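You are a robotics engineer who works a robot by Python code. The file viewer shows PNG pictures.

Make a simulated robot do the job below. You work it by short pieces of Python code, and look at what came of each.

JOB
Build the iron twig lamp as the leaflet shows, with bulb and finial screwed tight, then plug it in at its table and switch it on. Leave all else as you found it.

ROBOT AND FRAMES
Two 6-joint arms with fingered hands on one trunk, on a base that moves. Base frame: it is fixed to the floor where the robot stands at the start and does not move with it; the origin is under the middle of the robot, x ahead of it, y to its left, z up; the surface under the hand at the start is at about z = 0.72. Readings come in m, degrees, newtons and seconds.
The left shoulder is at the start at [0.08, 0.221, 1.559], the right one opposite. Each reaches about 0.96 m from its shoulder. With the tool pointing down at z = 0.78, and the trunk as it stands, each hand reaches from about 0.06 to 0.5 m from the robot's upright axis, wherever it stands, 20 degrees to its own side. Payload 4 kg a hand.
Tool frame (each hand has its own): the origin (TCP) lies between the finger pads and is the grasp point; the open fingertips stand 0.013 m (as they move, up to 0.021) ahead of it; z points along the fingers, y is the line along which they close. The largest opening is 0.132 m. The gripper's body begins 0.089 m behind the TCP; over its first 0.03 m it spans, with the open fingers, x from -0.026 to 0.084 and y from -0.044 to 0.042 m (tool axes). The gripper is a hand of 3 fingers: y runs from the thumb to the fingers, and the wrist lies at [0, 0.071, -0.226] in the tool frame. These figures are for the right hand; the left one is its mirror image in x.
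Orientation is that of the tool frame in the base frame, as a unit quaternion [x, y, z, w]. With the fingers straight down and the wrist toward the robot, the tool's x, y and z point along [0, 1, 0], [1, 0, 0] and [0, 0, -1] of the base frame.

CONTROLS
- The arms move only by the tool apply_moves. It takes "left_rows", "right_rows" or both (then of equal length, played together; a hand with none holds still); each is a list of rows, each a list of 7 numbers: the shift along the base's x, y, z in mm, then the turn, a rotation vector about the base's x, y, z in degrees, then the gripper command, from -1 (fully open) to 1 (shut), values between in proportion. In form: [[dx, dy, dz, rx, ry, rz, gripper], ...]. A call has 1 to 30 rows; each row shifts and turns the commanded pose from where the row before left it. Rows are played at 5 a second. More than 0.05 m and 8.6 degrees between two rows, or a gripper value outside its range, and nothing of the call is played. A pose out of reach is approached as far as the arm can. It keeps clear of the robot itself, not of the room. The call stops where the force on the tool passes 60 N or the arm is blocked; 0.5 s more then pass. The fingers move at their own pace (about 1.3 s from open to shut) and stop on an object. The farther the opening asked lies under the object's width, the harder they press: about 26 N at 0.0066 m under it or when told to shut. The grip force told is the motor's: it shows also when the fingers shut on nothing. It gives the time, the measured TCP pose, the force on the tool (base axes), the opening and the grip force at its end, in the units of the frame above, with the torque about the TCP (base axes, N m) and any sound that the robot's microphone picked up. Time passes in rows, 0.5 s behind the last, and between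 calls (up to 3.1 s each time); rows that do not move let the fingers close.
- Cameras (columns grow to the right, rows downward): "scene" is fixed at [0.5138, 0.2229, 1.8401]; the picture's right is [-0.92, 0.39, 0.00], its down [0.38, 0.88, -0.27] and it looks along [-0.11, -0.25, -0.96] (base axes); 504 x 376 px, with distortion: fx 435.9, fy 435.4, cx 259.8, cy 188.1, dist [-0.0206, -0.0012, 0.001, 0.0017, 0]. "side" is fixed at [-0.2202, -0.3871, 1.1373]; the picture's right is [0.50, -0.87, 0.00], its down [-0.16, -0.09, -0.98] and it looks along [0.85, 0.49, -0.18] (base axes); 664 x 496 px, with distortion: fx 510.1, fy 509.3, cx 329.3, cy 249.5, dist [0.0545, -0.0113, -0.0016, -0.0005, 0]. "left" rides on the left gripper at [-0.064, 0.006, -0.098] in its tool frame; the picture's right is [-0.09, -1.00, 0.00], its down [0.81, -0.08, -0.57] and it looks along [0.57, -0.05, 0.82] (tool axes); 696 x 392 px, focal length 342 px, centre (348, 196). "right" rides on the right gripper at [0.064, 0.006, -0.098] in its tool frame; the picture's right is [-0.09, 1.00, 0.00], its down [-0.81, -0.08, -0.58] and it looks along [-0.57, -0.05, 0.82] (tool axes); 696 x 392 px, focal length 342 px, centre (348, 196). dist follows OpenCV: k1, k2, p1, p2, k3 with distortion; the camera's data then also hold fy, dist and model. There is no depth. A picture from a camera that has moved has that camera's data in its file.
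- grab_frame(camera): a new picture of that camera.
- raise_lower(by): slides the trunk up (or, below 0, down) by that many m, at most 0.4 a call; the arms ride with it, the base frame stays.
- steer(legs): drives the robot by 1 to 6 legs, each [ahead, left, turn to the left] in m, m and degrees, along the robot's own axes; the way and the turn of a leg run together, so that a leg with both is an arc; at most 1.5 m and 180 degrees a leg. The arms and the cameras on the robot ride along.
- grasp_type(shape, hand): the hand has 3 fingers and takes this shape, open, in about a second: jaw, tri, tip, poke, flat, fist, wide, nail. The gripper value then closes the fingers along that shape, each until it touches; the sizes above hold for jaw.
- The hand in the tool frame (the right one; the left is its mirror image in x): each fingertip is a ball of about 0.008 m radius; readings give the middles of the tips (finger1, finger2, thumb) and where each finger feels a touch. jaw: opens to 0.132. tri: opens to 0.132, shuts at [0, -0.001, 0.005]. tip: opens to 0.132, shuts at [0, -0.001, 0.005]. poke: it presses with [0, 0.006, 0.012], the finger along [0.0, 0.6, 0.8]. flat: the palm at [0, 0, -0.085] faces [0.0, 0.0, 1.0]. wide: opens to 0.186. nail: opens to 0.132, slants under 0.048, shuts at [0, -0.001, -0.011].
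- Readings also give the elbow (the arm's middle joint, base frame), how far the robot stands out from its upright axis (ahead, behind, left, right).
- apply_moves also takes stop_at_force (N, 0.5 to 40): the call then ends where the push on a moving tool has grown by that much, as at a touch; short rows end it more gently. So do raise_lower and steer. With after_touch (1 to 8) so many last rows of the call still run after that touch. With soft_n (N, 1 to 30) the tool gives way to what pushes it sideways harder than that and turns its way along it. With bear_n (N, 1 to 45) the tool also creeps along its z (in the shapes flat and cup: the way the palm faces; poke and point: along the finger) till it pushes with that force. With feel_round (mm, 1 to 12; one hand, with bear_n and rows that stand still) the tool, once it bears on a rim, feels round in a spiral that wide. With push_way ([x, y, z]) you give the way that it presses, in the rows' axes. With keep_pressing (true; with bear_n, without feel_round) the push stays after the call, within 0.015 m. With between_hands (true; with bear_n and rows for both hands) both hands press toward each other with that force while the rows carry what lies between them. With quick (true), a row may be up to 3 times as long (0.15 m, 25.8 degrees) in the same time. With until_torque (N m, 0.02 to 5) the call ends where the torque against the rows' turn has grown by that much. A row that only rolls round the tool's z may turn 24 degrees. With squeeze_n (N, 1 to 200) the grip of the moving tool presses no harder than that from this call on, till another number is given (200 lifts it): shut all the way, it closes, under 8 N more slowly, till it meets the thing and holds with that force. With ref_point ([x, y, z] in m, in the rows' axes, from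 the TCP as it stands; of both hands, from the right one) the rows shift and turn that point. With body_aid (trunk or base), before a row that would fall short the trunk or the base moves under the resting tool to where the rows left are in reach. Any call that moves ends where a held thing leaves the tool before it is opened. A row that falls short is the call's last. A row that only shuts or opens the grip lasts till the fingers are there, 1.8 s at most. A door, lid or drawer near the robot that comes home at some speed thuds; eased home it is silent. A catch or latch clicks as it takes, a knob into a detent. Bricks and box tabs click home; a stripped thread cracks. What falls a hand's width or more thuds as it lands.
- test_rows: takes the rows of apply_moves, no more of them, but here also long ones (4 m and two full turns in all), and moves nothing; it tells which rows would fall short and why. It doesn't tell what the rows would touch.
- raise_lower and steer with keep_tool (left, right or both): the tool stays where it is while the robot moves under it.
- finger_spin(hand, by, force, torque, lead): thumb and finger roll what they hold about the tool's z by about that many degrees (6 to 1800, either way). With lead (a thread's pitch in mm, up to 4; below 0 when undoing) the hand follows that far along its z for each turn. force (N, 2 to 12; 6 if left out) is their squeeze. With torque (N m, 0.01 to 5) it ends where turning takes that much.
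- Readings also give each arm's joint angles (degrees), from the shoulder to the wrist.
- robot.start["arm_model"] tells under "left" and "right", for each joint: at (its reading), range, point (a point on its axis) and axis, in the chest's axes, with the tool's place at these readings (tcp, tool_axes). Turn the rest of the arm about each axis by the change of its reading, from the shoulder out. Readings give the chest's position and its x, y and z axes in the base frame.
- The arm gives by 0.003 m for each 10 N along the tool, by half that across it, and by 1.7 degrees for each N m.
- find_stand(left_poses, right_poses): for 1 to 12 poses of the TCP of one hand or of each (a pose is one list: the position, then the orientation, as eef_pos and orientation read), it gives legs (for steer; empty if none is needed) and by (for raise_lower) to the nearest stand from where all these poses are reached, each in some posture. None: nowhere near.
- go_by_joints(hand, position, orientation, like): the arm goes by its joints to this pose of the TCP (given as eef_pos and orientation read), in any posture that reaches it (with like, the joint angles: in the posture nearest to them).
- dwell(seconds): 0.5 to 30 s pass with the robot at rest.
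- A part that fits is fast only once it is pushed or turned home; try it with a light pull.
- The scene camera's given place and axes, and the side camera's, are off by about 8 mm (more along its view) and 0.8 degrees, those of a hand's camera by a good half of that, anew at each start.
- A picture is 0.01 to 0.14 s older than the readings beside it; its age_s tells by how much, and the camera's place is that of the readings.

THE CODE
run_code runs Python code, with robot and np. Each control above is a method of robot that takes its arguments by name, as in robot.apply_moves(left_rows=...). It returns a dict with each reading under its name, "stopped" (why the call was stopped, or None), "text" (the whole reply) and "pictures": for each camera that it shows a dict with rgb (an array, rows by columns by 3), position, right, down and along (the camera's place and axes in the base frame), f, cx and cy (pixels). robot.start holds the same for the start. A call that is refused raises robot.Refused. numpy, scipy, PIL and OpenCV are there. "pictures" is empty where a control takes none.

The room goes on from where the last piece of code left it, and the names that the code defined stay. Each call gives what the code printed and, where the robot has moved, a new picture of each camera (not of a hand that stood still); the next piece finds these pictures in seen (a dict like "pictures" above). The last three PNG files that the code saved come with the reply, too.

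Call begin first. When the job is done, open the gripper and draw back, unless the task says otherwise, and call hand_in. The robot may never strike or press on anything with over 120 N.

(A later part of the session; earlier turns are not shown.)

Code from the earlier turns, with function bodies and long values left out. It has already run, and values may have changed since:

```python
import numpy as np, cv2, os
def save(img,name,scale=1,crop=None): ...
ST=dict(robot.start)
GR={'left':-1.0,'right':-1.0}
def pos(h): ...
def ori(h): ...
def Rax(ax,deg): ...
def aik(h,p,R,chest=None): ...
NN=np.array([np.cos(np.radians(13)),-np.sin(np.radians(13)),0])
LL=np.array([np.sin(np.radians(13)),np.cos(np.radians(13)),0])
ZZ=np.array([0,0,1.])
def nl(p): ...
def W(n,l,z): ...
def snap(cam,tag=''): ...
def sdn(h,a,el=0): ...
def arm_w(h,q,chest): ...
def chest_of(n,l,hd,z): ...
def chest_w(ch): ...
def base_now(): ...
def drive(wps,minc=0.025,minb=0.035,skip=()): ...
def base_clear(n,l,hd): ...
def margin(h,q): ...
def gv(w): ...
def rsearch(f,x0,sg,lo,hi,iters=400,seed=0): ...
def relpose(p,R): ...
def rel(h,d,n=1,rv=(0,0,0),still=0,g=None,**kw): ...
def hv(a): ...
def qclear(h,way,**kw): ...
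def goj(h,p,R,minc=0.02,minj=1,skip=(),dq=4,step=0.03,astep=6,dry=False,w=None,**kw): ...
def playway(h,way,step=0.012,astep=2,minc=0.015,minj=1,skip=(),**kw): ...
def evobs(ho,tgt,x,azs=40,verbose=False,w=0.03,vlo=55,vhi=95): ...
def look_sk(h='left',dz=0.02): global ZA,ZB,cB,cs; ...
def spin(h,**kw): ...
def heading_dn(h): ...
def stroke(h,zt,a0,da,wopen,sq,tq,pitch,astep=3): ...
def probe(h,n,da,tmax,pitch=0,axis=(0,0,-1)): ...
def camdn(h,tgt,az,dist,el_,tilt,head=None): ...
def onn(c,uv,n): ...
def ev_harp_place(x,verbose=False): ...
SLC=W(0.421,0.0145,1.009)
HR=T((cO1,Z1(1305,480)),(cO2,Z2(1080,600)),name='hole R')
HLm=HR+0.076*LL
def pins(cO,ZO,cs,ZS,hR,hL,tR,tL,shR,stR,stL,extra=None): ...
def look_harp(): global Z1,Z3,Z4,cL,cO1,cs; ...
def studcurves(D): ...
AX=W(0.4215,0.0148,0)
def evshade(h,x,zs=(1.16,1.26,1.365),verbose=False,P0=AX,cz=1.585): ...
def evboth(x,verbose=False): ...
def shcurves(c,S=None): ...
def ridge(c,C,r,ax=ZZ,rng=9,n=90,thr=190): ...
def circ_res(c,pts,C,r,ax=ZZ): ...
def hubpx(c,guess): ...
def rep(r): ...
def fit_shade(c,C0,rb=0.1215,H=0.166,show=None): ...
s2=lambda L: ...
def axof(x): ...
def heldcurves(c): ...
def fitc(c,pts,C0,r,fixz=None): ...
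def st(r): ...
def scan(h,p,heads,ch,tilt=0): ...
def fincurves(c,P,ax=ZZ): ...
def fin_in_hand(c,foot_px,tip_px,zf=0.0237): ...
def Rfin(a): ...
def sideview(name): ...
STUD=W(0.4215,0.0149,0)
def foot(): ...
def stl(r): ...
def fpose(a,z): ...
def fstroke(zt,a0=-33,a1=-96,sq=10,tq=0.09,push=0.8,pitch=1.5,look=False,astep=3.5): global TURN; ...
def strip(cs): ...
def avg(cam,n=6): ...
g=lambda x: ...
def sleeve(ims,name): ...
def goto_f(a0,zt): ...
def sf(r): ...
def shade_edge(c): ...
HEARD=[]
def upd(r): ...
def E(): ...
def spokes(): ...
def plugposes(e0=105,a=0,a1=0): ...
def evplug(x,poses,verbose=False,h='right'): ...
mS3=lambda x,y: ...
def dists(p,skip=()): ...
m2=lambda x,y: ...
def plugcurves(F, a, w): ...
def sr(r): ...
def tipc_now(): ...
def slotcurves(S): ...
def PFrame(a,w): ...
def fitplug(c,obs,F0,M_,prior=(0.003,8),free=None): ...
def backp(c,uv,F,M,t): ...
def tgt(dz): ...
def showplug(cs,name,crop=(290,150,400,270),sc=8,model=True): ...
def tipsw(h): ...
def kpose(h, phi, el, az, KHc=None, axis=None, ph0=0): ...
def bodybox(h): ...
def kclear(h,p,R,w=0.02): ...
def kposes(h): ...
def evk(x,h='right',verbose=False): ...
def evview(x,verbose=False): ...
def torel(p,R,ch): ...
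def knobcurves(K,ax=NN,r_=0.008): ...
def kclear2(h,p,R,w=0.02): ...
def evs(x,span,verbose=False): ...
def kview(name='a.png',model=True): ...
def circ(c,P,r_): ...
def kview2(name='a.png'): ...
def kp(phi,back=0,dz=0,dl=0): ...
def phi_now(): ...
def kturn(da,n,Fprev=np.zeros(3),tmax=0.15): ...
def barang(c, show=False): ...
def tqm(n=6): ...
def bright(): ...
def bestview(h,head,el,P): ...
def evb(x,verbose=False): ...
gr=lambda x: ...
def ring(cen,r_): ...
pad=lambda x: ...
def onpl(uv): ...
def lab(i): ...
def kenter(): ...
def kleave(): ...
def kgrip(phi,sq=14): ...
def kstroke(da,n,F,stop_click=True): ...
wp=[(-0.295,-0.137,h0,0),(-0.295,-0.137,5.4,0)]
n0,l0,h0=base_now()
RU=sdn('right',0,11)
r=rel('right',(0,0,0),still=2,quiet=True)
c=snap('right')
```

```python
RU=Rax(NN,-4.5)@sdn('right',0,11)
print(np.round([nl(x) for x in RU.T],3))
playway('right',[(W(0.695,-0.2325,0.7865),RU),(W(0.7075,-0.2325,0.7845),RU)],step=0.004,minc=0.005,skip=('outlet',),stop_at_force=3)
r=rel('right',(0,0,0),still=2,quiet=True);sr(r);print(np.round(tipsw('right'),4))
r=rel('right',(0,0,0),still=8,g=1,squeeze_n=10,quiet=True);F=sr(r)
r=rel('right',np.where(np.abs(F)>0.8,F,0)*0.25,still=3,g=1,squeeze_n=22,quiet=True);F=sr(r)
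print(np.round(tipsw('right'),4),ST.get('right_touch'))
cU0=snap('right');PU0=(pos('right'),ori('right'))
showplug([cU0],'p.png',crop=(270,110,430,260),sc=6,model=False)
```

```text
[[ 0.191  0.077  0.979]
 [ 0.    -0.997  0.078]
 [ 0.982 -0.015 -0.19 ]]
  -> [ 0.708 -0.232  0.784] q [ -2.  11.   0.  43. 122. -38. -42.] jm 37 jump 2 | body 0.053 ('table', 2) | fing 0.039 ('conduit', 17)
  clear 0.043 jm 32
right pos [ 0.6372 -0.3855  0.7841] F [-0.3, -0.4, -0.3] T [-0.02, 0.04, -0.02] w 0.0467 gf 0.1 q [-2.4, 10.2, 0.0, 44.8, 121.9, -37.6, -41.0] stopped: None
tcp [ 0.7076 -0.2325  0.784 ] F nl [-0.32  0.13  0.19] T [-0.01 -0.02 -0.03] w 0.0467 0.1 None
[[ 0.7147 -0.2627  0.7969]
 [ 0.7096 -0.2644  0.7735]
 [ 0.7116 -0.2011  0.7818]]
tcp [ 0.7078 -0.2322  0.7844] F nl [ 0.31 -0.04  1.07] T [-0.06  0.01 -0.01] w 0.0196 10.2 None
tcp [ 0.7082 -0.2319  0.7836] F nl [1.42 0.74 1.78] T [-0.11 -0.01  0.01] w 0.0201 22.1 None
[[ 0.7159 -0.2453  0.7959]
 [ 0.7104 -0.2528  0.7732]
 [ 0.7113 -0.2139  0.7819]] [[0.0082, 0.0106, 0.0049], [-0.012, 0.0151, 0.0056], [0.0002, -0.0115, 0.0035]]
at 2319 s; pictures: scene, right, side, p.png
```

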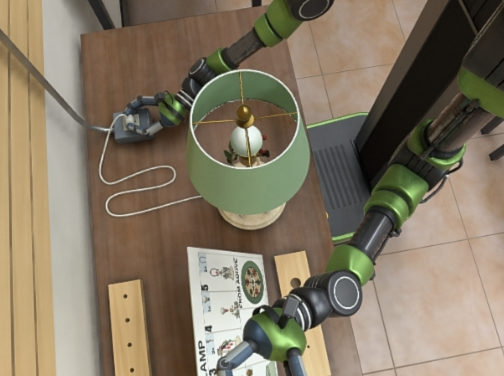

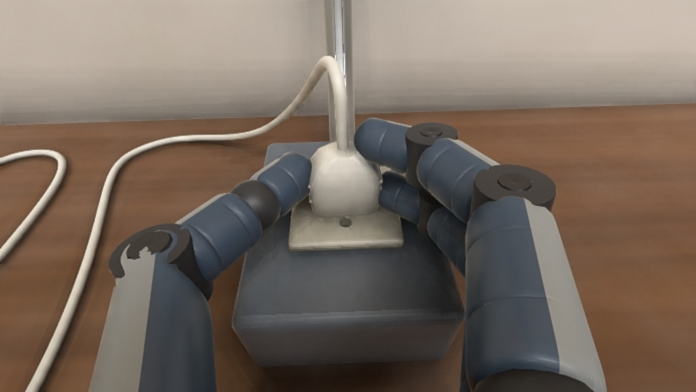

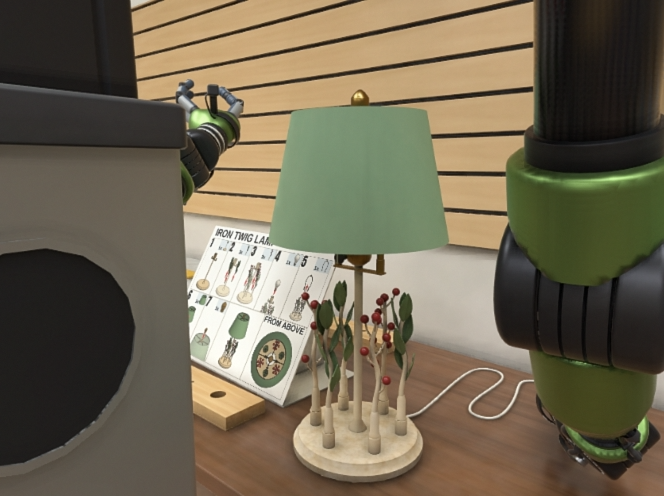

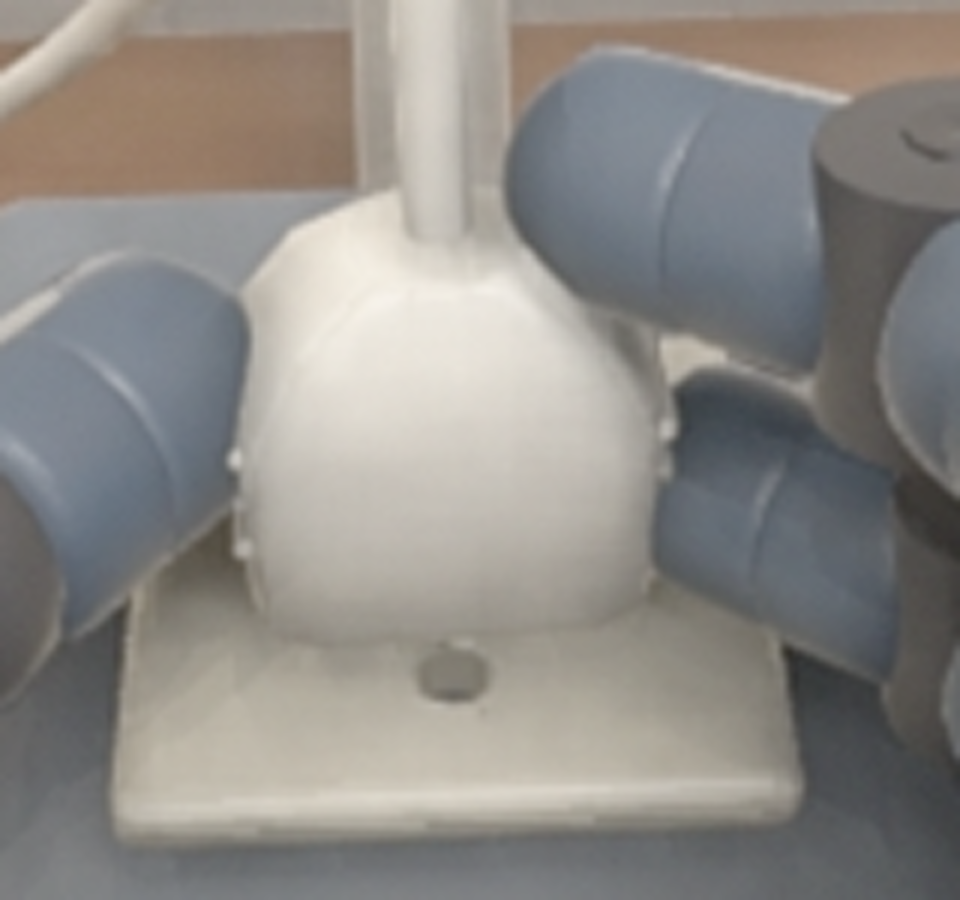

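```python
nh=len(HEARD)
for i in range(14):
    sh=np.where(np.abs(F)>1.0,F,0)*0.2;sh[2]=1.0
    r=rel('right',sh,still=2,quiet=True);F=sr(r)
    if len(HEARD)>nh or F[2]<-16 or r['stopped']: break
cU1=snap('right');showplug([cU0,cU1],'p.png',crop=(270,110,430,260),sc=6,model=False)
```

```text
tcp [ 0.7082 -0.2319  0.7838] F nl [1.66 1.36 0.27] T [-0.08 -0.02 -0.01] w 0.02 21.4 None
tcp [ 0.7084 -0.2318  0.7838] F nl [ 0.43  0.85 -1.26] T [-0.06 -0.01  0.02] w 0.02 22.2 None
tcp [ 0.7079 -0.2318  0.785 ] F nl [ 0.46  1.13 -6.44] T [-0.07  0.04  0.03] w 0.02 22.6 None
tcp [ 0.708  -0.2319  0.7853] F nl [ -1.63   1.48 -10.34] T [-0.1   0.02  0.01] w 0.0202 21.8 None
   ** heard pop at 2322.8
tcp [ 0.7088 -0.2316  0.7882] F nl [ 0.09  0.1  -0.65] T [ 0.   -0.01  0.02] w 0.02 15.1 None
at 2323 s; pictures: scene, right, side, p.png
```

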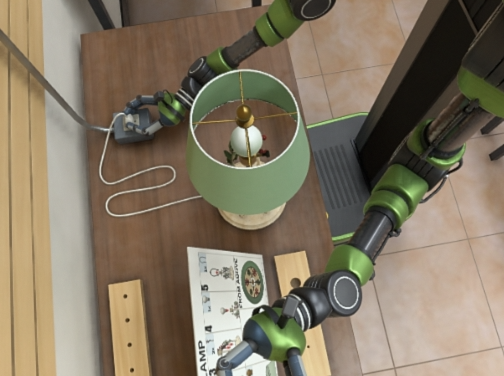

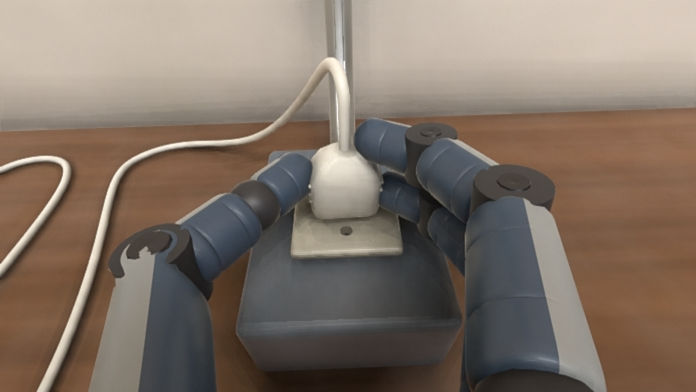

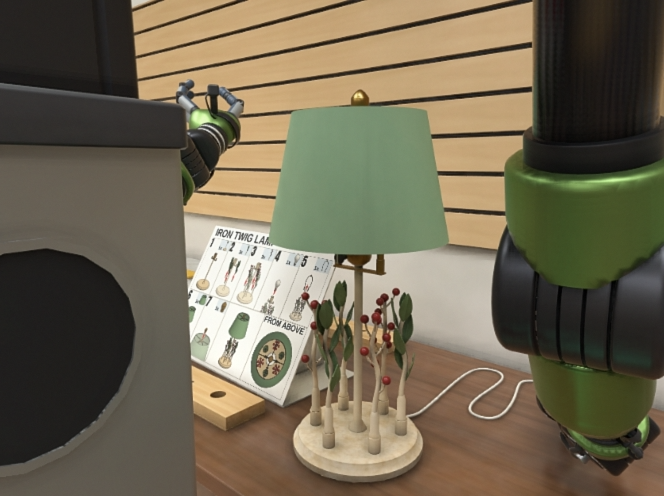

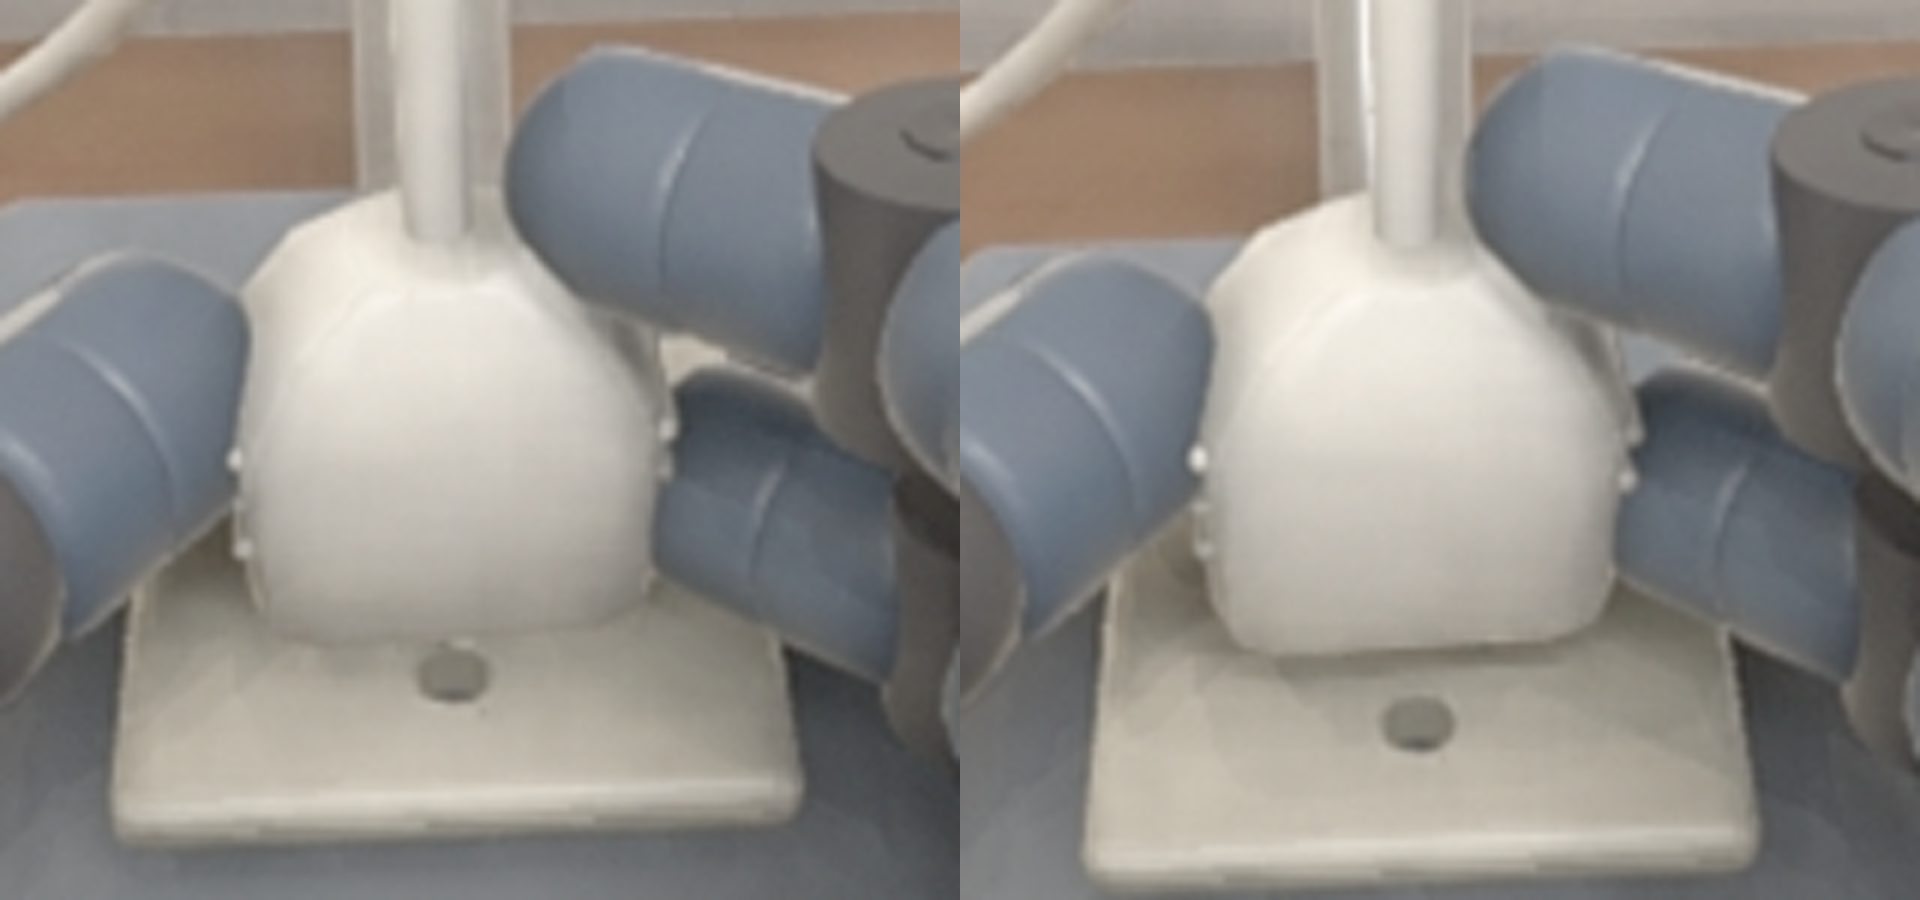

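```python
PFT=PU0[1].T@(W(0.7118,-0.2341,0.765)-PU0[0]);PAT=PU0[1].T@(-ZZ);PWT=PU0[1].T@LL
print(PFT,PAT,PWT)
r=rel('right',(0,0,30),n=10,still=1,quiet=True,stop_at_force=6);sr(r)
cU2=snap('right')
Rl_=Rax(LL,86)@RU
print(np.round([nl(x) for x in Rl_.T],3),nl(Rl_@PAT))
pa=pos('right');pb=W(0.546,-0.16,0.80)
way=[(pa+(pb-pa)*t+[0,0,0.035*np.sin(np.pi*t)],Rax(LL,86*t)@RU) for t in (0.15,0.3,0.5,0.7,0.85,1.0)]
print(qclear('right',way)[:2])
showplug([cU1,cU2],'p.png',crop=(270,110,430,300),sc=5,model=False)
```

```text
[-0.0177  0.0007  0.0071] [-0.9788 -0.0755  0.1906] [ 0.0728 -0.9971 -0.0209]
tcp [ 0.7091 -0.2304  0.8188] F nl [ 0.76  0.69 -0.9 ] T [-0.    0.01  0.04] w 0.02 15.5 None
[[ 0.99   0.077 -0.122]
 [ 0.078 -0.997  0.005]
 [-0.121 -0.015 -0.993]] [-0.9975 -0.003  -0.0701]
-> [ 0.685 -0.22   0.832] q [ -4.   0.   0.  76.  73. -32.  20.] jm 27 jump 13 | body 0.072 ('outlet', 1) | fing 0.033 ('outlet', 16) 
  -> [ 0.546 -0.16   0.8  ] q [-10.  14.   0.  74.  40. -88. 102.] jm 27 jump 3 | body 0.085 ('ltw5', 5) | fing 0.065 ('table', 0)
(0.03703544863201563, np.float64(25.44812507809621))
at 2325 s; pictures: scene, right, side, p.png
```

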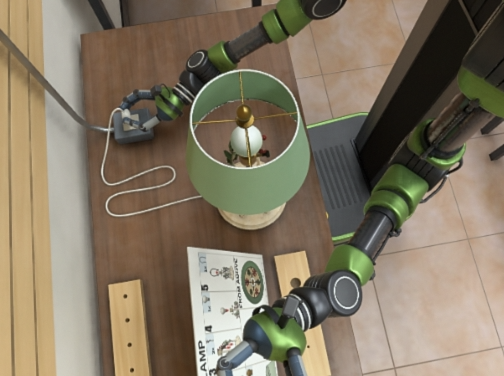

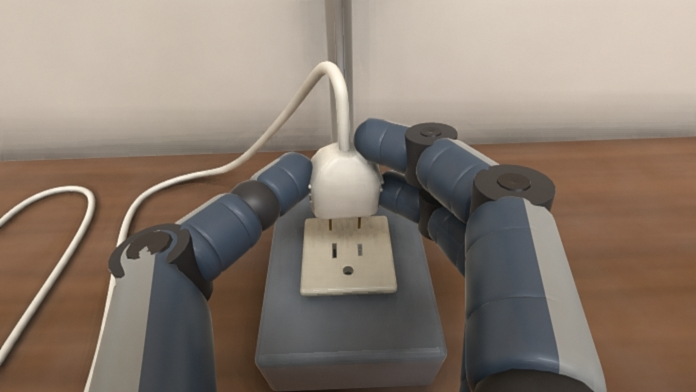

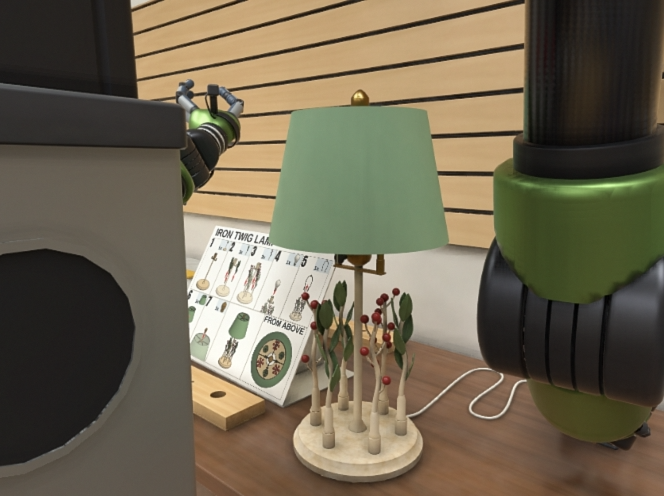

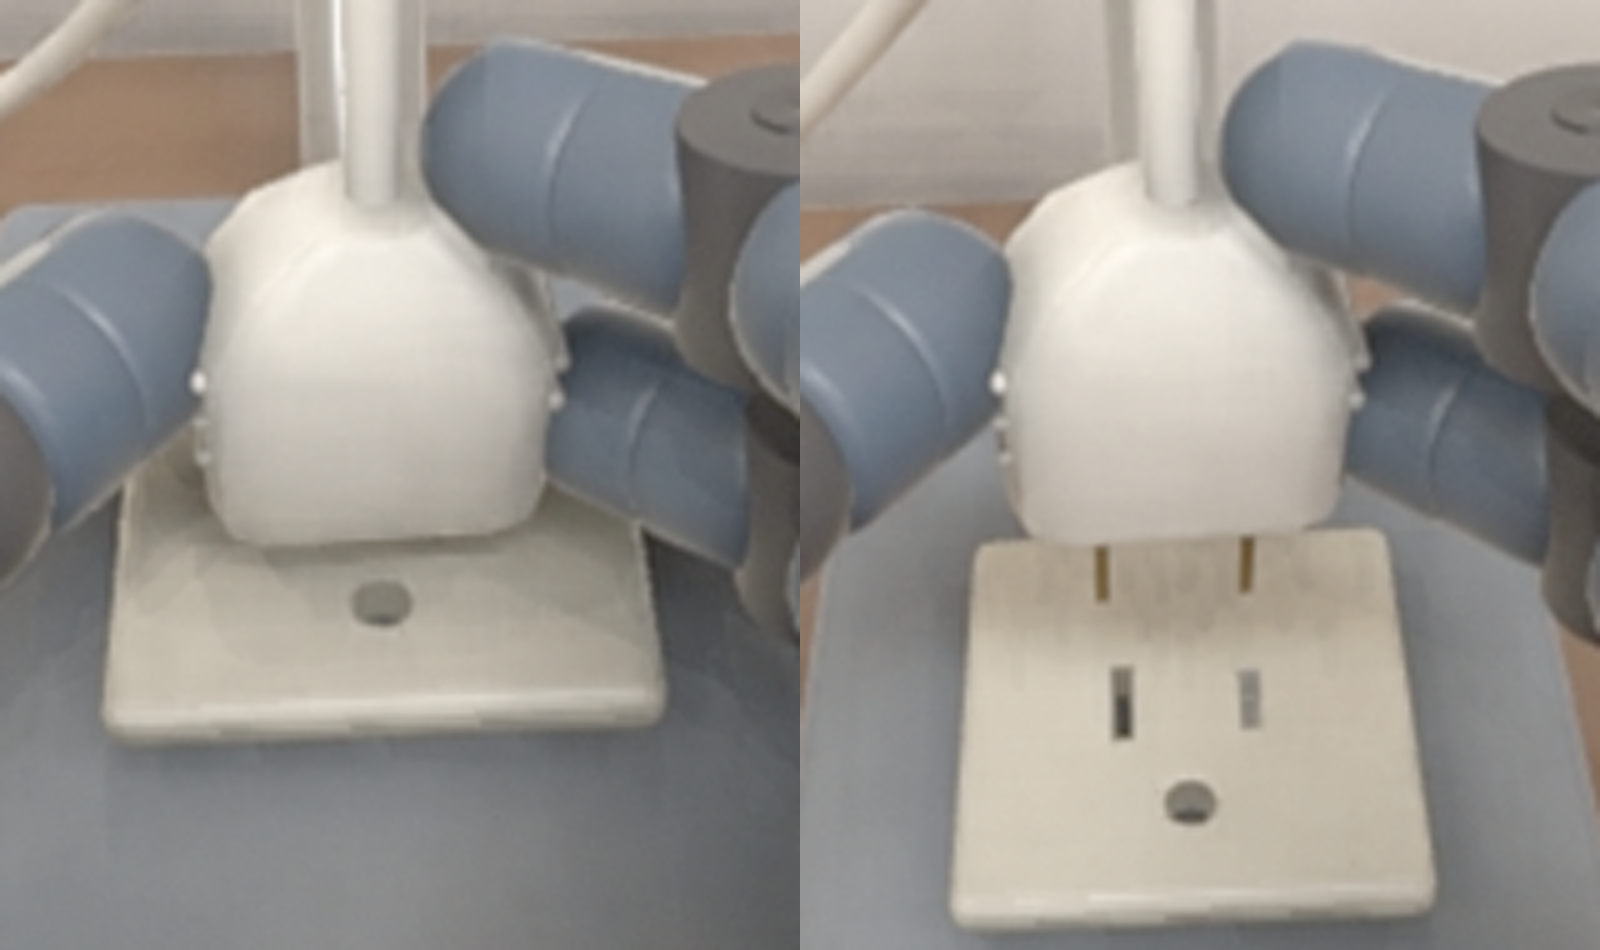

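```python
playway('right',way,step=0.012,astep=3,minc=0.02)
playway('right',[(W(0.546,-0.16,0.745),Rl_)],step=0.008,minc=0.005,stop_at_force=3)
r=rel('right',(0,0,-16),n=16,quiet=True,stop_at_force=2);sr(r)
r=rel('right',(0,0,0),still=2,quiet=True);sr(r);print(np.round(tipsw('right'),4))
c=snap('right');showplug([c],'p.png',crop=(250,90,450,300),sc=5,model=False)
```

```text
-> [ 0.685 -0.22   0.832] q [ -4.   0.   0.  76.  73. -32.  20.] jm 27 jump 13 | body 0.072 ('outlet', 1) | fing 0.033 ('outlet', 16) 
  -> [ 0.546 -0.16   0.8  ] q [-10.  14.   0.  74.  40. -88. 102.] jm 27 jump 3 | body 0.085 ('ltw5', 5) | fing 0.065 ('table', 0)
  clear 0.037 jm 25
right pos [ 0.4952 -0.2792  0.8022] F [-0.3, 0.3, -0.6] T [0.03, -0.02, 0.0] w 0.02 gf 15.4 q [-9.4, 13.3, 0.0, 76.4, 40.2, -88.4, 101.9] stopped: None
-> [ 0.546 -0.16   0.745] q [-10.  17.   0.  62.  41. -80.  95.] jm 29 jump 4 | body 0.063 ('outlet', 3) | fing 0.010 ('table', 0)
  clear 0.014 jm 29
right pos [ 0.494  -0.2774  0.7427] F [-0.5, 0.8, -0.4] T [0.0, -0.01, 0.01] w 0.0201 gf 15.9 q [-9.5, 15.4, 0.0, 63.6, 40.9, -80.2, 95.0] stopped: None
tcp [ 0.5458 -0.1592  0.7365] F nl [ 0.03  0.31 -0.6 ] T [0.01 0.02 0.05] w 0.0198 15.6 stopped
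tcp [ 0.5454 -0.1595  0.7367] F nl [-0.12  0.01 -0.25] T [-0.01 -0.03 -0.02] w 0.0196 15.2 None
[[ 0.5578 -0.1725  0.732 ]
 [ 0.5341 -0.1798  0.7335]
 [ 0.5435 -0.1415  0.7325]]
at 2339 s; pictures: scene, right, side, p.png
```

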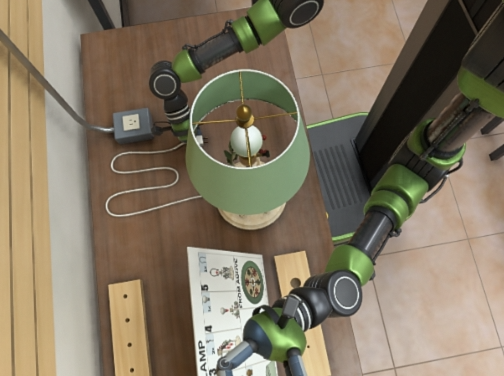

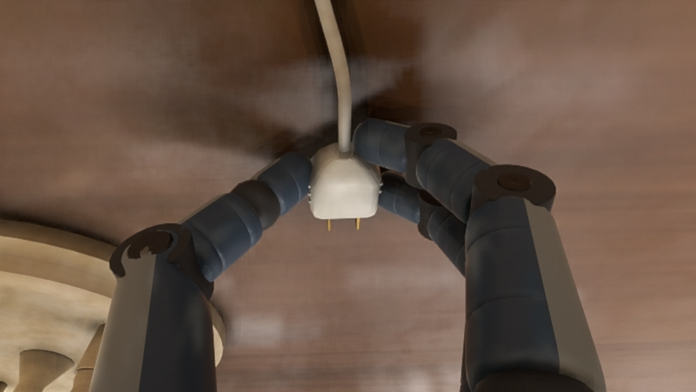

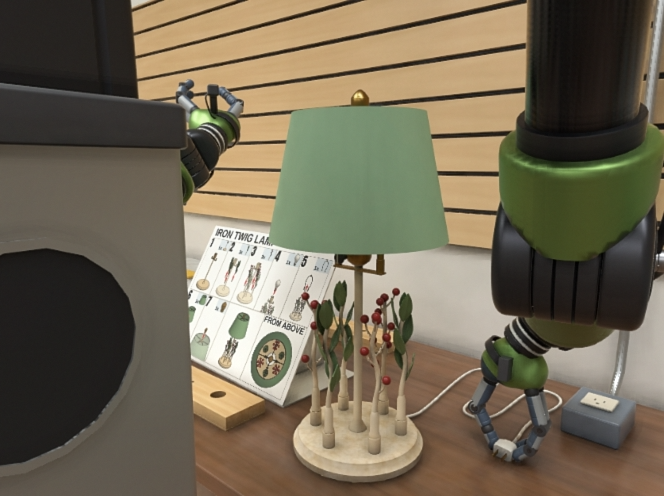

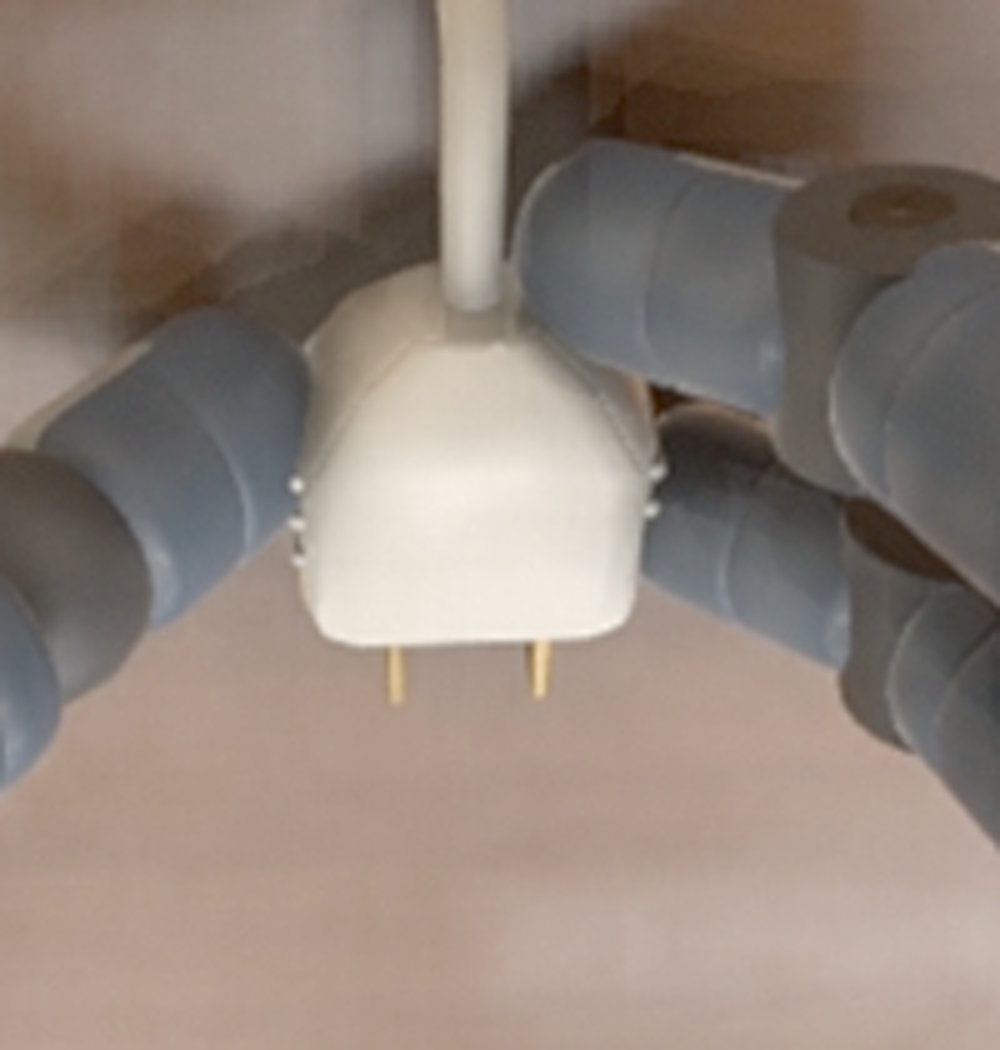

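```python
r=rel('right',(0,0,-0.8),still=2,quiet=True);sr(r)
PLAY=(pos('right'),ori('right'));cLay0=snap('right')
r=rel('right',(0,0,0),still=5,g=gv(0.044),quiet=True);sr(r)
cLay1=snap('right')
r=rel('right',(0,0,70),n=8,still=1,quiet=True);sr(r)
showplug([cLay0,cLay1],'p.png',crop=(250,90,450,300),sc=4.5,model=False)
```

```text
tcp [ 0.5448 -0.1588  0.7354] F nl [-0.19 -0.19  0.87] T [-0.06 -0.04 -0.01] w 0.0196 16.0 None
tcp [ 0.5454 -0.1591  0.7359] F nl [0.05 0.35 1.52] T [-0.07 -0.07  0.04] w 0.0444 0.0 None
tcp [ 0.5448 -0.1595  0.8058] F nl [0.29 0.07 0.6 ] T [-0.02 -0.01  0.05] w 0.0451 0.1 None
at 2345 s; pictures: scene, right, side, p.png
```

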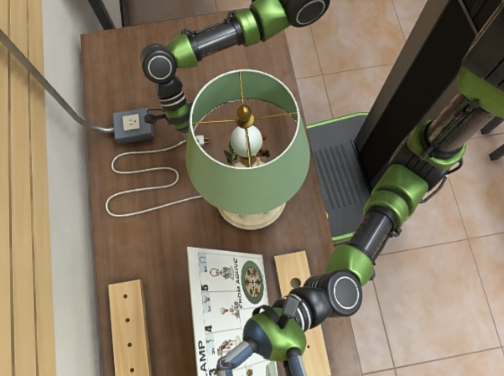

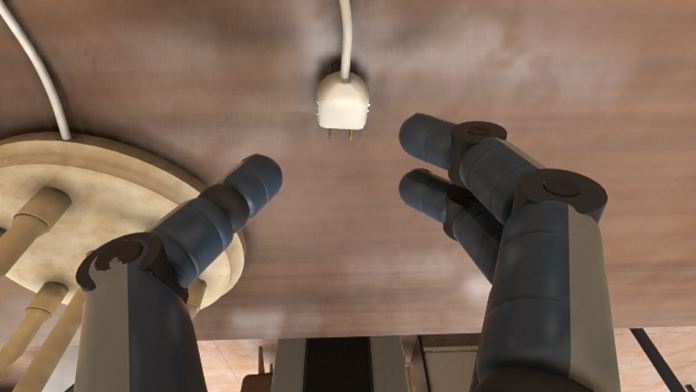

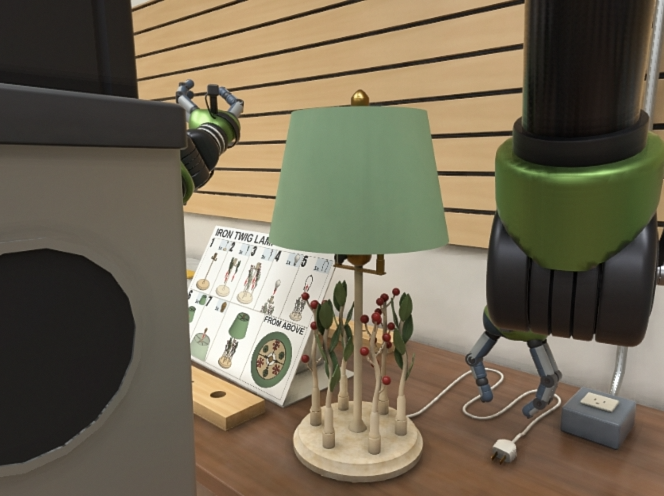

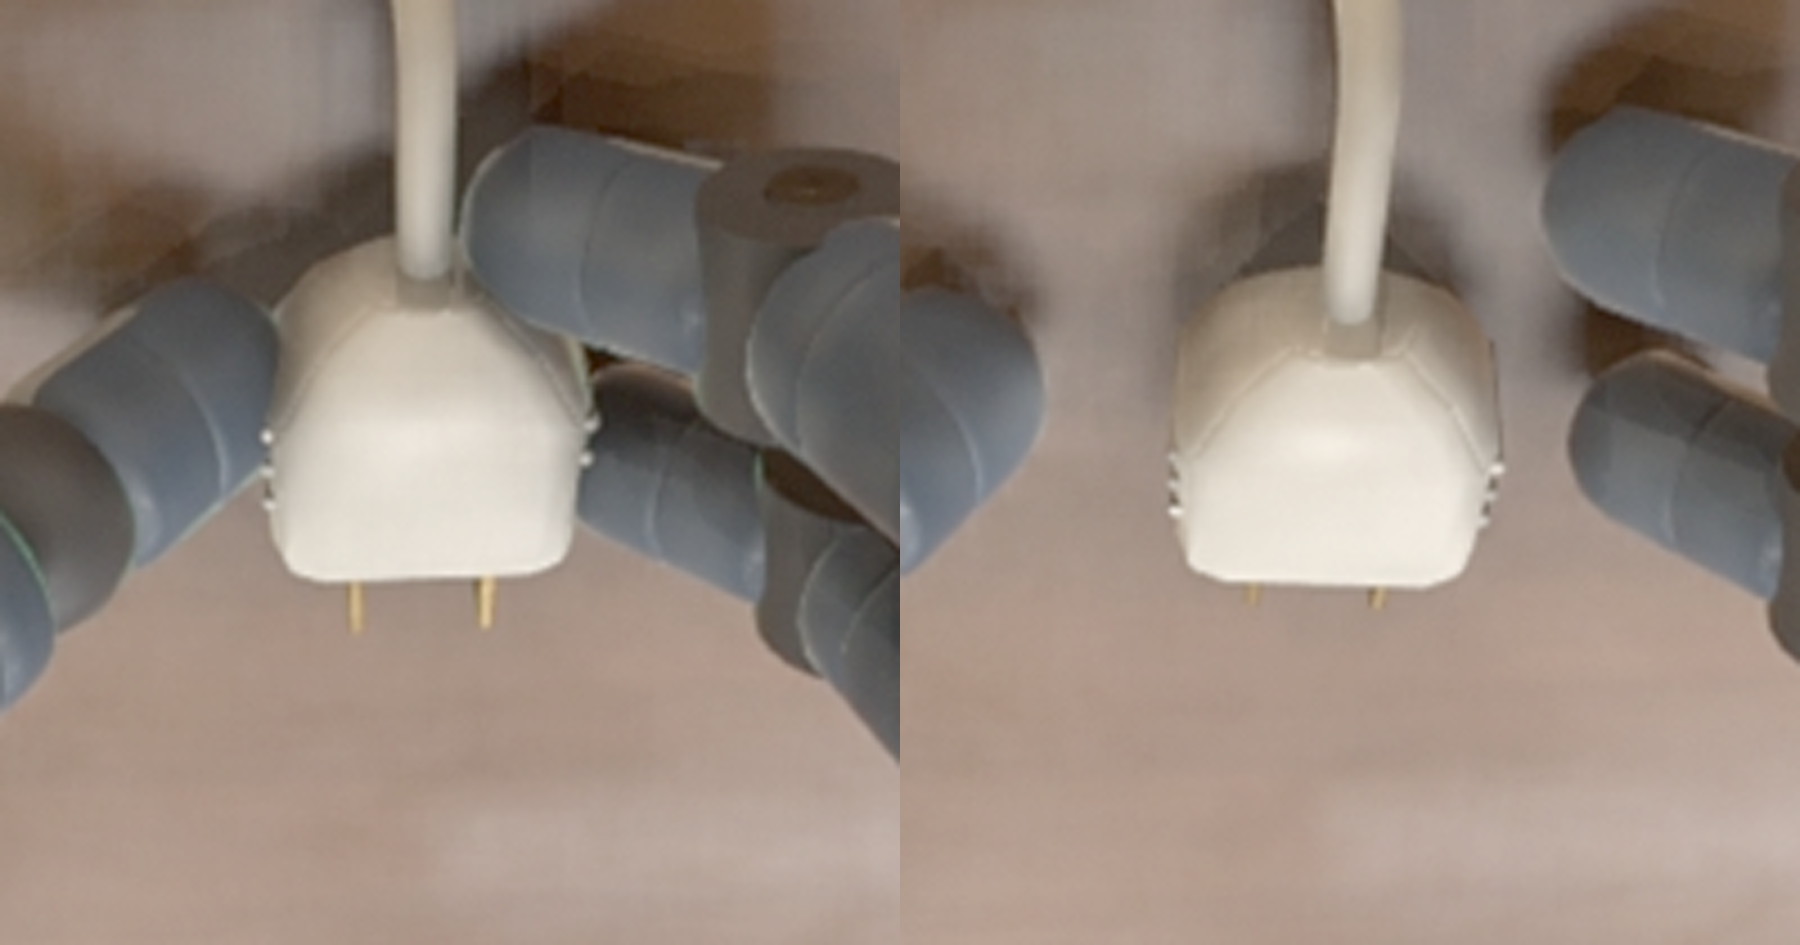

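```python
print(np.round(nl(STUD),4),np.round(nl(AX),4),np.round(nl(HR),4),np.round(nl(HLm),4),np.round(nl(SLC),4))
for k in ('cH0','cH1','cP0','cT0','cT1','cF4','cL2','cO1'):
    c=globals()[k];print(k,c['cam'],np.round(nl(c['tp']),4),np.round([nl(x) for x in c['tR'].T],2).tolist())
BC=AX*[1,1,0]+[0,0,1.0968]
def bpose(a,el=0,back=0):
    R=sdn('right',a,el);return BC-R@np.array([0,0,0.0045+back]),R
def armok(h,poses,ch,sg=-1,verbose=False):
    m=99;qs=[]
    for p,R in poses:
        s=[q for q in aik(h,p,R,ch) if q[5]*sg>0]
        if not s: return -99,[]
        q=s[0];m=min(m,margin(h,q),q[3]-15,abs(q[5])-12)
        if qs and np.abs(q-qs[-1]).max()>90: m=min(m,-20)
        qs.append(q)
        if verbose: print('   ',h,np.round(nl(p),3),np.round(q))
    return m,qs
def shade_s(dz):
    # sphere model of the lifted shade
    S=[]
    for z,r_ in ((1.033,0.1235),(1.07,0.116),(1.11,0.107),(1.15,0.099),(1.197,0.088)):
        for a in range(0,360,12): S.append([*(AX*[1,1,0]+r_*hv(a)+[0,0,z+dz]),0.004])
    return np.array(S)
def gap(A,B): return float((np.linalg.norm(A[:,None,:3]-B[None,:,:3],axis=2)-A[:,None,3]-B[None,:,3]).min())
def evA(x,verbose=False):
    n,l,hd,cz,aL,aR=x;ch=chest_of(n,l,hd,cz);bc=base_clear(n,l,hd)
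    PL=[fpose(aL,z) for z in (1.2178,1.3,1.40)]
    PR=[bpose(aR+20),bpose(aR),bpose(aR-20),bpose(aR,0,0.2)]
    mL,qL=armok('left',PL,ch,verbose=verbose);mR,qR=armok('right',PR,ch,verbose=verbose)
    m=min(mL,mR,(bc-0.05)*1000)
    if qL and qR:
        g1=min(gap(arm_w('left',q,ch),shade_s(z-1.2178)) for q,z in zip(qL,(1.2178,1.3,1.40)))
        g2=min(gap(arm_w('right',q,ch),shade_s(0.18)) for q in qR)
        g3=min(gap(arm_w('right',q,ch)[6:],chest_w(ch)) for q in qR)
        m=min(m,(g1-0.03)*600,(g2-0.03)*600,g3*600)
        if verbose: print(mL,mR,bc,g1,g2,g3)
    return m
for seed,x0 in enumerate([(-0.25,0.036,-15,1.58,-50,35),(-0.2,-0.05,0,1.58,-50,45),(-0.25,0.1,-10,1.58,-70,20)]):
    fx,x=rsearch(evA,x0,(0.03,0.04,6,0.02,10,8),(-0.31,-0.15,-40,1.4,-120,-20),(0.0,0.35,30,1.58,0,90),iters=200,seed=seed)
    print(round(fx,1),np.round(x,3));evA(x,True)
```

```text
[0.4215 0.0149 0.    ] [0.4215 0.0148 0.    ] [ 0.4221 -0.0224  1.0061] [0.4221 0.0536 1.0061] [0.421  0.0145 1.009 ]
cH0 left [0.4223 0.0153 1.1931] [[0.06, -1.0, -0.02], [-1.0, -0.06, -0.01], [0.0, 0.02, -1.0]]
cH1 left [0.423  0.0163 1.2229] [[0.06, -1.0, -0.02], [-1.0, -0.06, -0.01], [0.0, 0.02, -1.0]]
cP0 right [0.4266 0.0138 1.3722] [[-0.7, -0.71, -0.05], [-0.71, 0.7, -0.01], [0.05, 0.03, -1.0]]
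cT0 right [0.4243 0.0135 1.215 ] [[-0.71, -0.7, -0.05], [-0.7, 0.71, -0.01], [0.04, 0.03, -1.0]]
cT1 right [0.4245 0.0142 1.2589] [[-0.71, -0.71, -0.05], [-0.71, 0.71, -0.01], [0.04, 0.03, -1.0]]
cF4 left [0.3493 0.4651 0.8084] [[0.87, -0.49, -0.0], [-0.49, -0.87, -0.01], [0.0, 0.01, -1.0]]
cL2 left [0.4232 0.0139 1.2219] [[-0.09, -1.0, 0.0], [-1.0, 0.09, 0.03], [-0.03, 0.0, -1.0]]
cO1 right [0.3128 0.0499 1.017 ] [[-0.02, -0.0, 1.0], [0.32, -0.95, 0.0], [0.95, 0.32, 0.02]]
17.7 [ -0.293   0.092   3.371   1.558 -57.755  29.235]
    left [0.423 0.016 1.218] [ -33.   59.    0.   44.  -35.  -83. -120.]
    left [0.423 0.016 1.3  ] [ -33.   64.    0.   49.  -34.  -91. -125.]
    left [0.423 0.016 1.4  ] [ -33.   73.    0.   47.  -35.  -97. -130.]
    right [0.419 0.011 1.097] [ 12.  33.   0.  34.  87. -97. -23.]
    right [0.418 0.013 1.097] [  8.  15.   0.  62.  94. -74. -13.]
    right [0.417 0.014 1.097] [ -1.   7.   0.  74.  99. -45. -13.]
    right [ 0.243 -0.085  1.097] [ 28.  -9.   0.  91.  89. -94.  -8.]
17.783849686756966 17.732763179687296 0.1390403594592311 0.16240172040962797 0.11345927223068514 0.059490771526020114
16.5 [ -0.287   0.125   1.953   1.577 -53.836  24.721]
    left [0.423 0.016 1.218] [ -34.   62.    0.   34.  -37.  -82. -111.]
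    left [0.423 0.016 1.3  ] [ -34.   65.    0.   42.  -37.  -91. -117.]
    left [0.423 0.016 1.4  ] [ -34.   74.    0.   42.  -37.  -97. -122.]
    right [0.418 0.012 1.097] [ 13.  32.   0.  32.  87. -95. -26.]
    right [0.417 0.013 1.097] [  9.  14.   0.  60.  95. -72. -16.]
    right [0.417 0.014 1.097] [ -1.   6.   0.  71. 104. -43. -19.]
    right [ 0.236 -0.071  1.097] [ 29. -10.   0.  89.  90. -92. -11.]
17.711139011842093 16.53479888462752 0.14834240998456916 0.1702940612072856 0.11306448358025878 0.05450662591498637
18.5 [ -0.306   0.172 -10.158   1.52  -79.738  16.862]
    left [0.423 0.015 1.218] [ -24.   56.    0.   57.  -27.  -83. -139.]
    left [0.423 0.015 1.3  ] [ -24.   62.    0.   59.  -27.  -90. -143.]
    left [0.423 0.015 1.4  ] [ -24.   72.    0.   56.  -27.  -96. -146.]
    right [0.418 0.012 1.097] [  2.  36.   0.  36.  90. -89. -18.]
    right [0.417 0.013 1.097] [ -3.  20.   0.  62.  94. -64.  -9.]
    right [0.417 0.015 1.097] [-12.  13.   0.  72.  97. -35.  -9.]
    right [ 0.226 -0.045  1.097] [ 11.  -9.   0.  97.  90. -78.  -2.]
18.550830194976797 18.464573156679705 0.11403894398867676 0.1484943420435454 0.1161584572833262 0.062234700514381375
at 2345 s; pictures: none, as the robot has not moved
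```

```python
pa=pos('right');pb=W(0.63,-0.25,0.85)
playway('right',[(pa+(pb-pa)*t+[0,0,0.02*np.sin(np.pi*t)],Rax(LL,86*(1-t))@RU) for t in (0.2,0.4,0.6,0.8,1.0)],step=0.015,astep=4,minc=0.03)
n0,l0,h0=base_now()
dz=1.56-ST['chest position'][2]
drive([(n0,l0,h0,dz),(-0.29,l0,h0,dz)])
print(np.round(nl(pos('right')),3),np.round(nl(pos('left')),3))
STA=(-0.29,0.10,0,1.56);chA=chest_of(*STA)
pr,Rr=W(0.20,-0.10,1.09),sdn('right',22,0)
print([np.round(q) for q in aik('right',pr,Rr,chA)])
PRr=relpose(*torel(pr,Rr,chA));print(goj('right',*PRr,dry=True))
```

```text
-> [ 0.579 -0.196  0.843] q [ -8.  -2.   0.  99.  35. -68.  84.] jm 25 jump 3 | body 0.080 ('lshade', 6) | fing 0.089 ('outlet', 0) 
  -> [ 0.63 -0.25  0.85] q [ -1.  -9.   0.  80.  99. -33. -14.] jm 15 jump 11 | body 0.115 ('ltw5', 5) | fing 0.066 ('outlet', 17)
  clear 0.070 jm 15
right pos [ 0.5576 -0.3853  0.8493] F [-1.0, -0.6, -0.4] T [-0.01, -0.01, -0.01] w 0.0451 gf 0.1 q [-0.3, -9.8, 0.0, 80.4, 99.0, -34.3, -14.6] stopped: None
  drive [ 0.0261 -0.1357  5.4     0.1366] base 0.130 [('0.134', 'lshade', 84), ('0.087', 'outlet', 17), ('0.229', 'lshade', 3)]
  drive [-0.29   -0.1357  5.4     0.1366] base 0.133 [('0.172', 'lshade', 85), ('0.081', 'lshade', 43), ('0.295', 'lshade', 3)]
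base [-0.288 -0.138  5.8  ] chest z 1.5592
[ 0.317 -0.251  0.986] [0.163 0.443 1.406]
[array([ 29., -16.,   0.,  95.,  90., -91., -10.]), array([ 29., -16.,   0.,  95., -90.,  91., 170.])]
-> [ 0.315 -0.253  0.994] q [  2. -10.   0.  81.  98. -38. -14.] jm 17 jump 2 | body 0.179 ('lshade', 1) | fing 0.121 ('lshade', 43) 
  -> [ 0.22  -0.288  1.088] q [ 29. -16.   0.  95.  90. -91. -10.] jm 11 jump 2 | body 0.179 ('green', 11) | fing 0.214 ('lshade', 34)
  clear 0.125 jm 11
(0.12498090074809227, np.float64(11.331399586096893))
at 2355 s; pictures: scene, right, left, side
```

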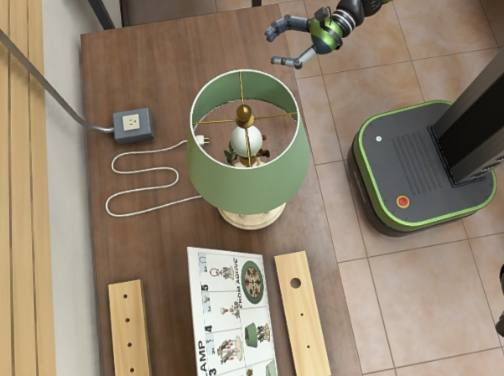

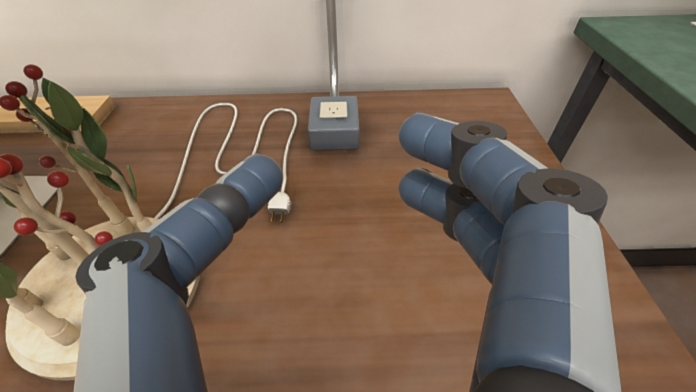

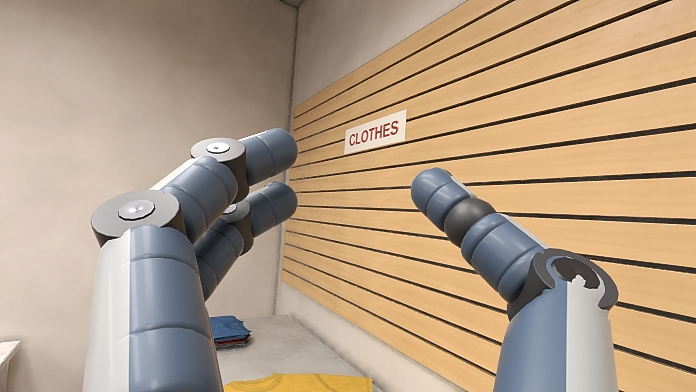

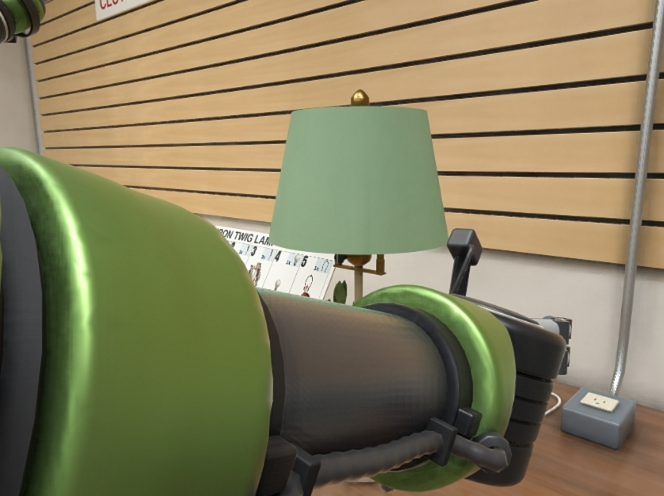

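```python
goj('right',*PRr)
n0,l0,h0=base_now()
drive([(n0,l0,0,0),(-0.29,0.10,0,0)])
print(np.round(nl(pos('right')),3),np.round(nl(pos('left')),3))
pA,RA=fpose(-58,1.30)
print([np.round(q) for q in aik('left',pA,RA)])
print(goj('left',pA,RA,dry=True))
```

```text
-> [ 0.315 -0.253  0.994] q [  2. -10.   0.  81.  98. -38. -14.] jm 17 jump 2 | body 0.179 ('lshade', 1) | fing 0.121 ('lshade', 43) 
  -> [ 0.22  -0.288  1.088] q [ 29. -16.   0.  95.  90. -91. -10.] jm 11 jump 2 | body 0.179 ('green', 11) | fing 0.214 ('lshade', 34)
  clear 0.125 jm 11
right pos [ 0.1481 -0.3301  1.0884] F [0.8, 0.3, 0.0] T [0.02, 0.03, 0.01] w 0.0451 gf 0.1 q [29.4, -16.1, 0.0, 95.8, 89.3, -91.3, -10.5] stopped: None
  drive [-0.2883 -0.1384  0.      0.    ] base 0.145 [('0.275', 'lshade', 57), ('0.157', 'green', 63), ('0.441', 'rear', 3)]
  drive [-0.29  0.1   0.    0.  ] base 0.150 [('0.290', 'lshade', 57), ('0.120', 'lshade', 34), ('0.440', 'rear', 3)]
base [-0.291  0.094 -0.2  ] chest z 1.5589
[ 0.197 -0.104  1.088] [0.215 0.628 1.408]
[array([ -30.,   61.,    0.,   55.,  -35.,  -94., -127.]), array([-30.,  61.,   0.,  55., 145.,  94.,  53.])]
  -> [0.474 0.051 1.242] q [ -14.   45.    0.   69.    1.  -77. -105.] jm 38 jump 2 | body 0.066 ('lshade', 3) | fing 0.018 ('finial', 17) 
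  -> [0.461 0.035 1.245] q [ -19.   50.    0.   64.  -11.  -82. -112.] jm 33 jump 2 | body 0.083 ('lshade', 3) | fing 0.005 ('finial', 17) 
  -> [0.423 0.016 1.3  ] q [ -30.   61.    0.   55.  -35.  -94. -127.] jm 21 jump 2 | body 0.144 ('finial', 0) | fing 0.052 ('finial', 17)
  clear 0.009 jm 21
(0.009125396933265773, 21.2300694403267)
at 2362 s; pictures: scene, right, left, side
```

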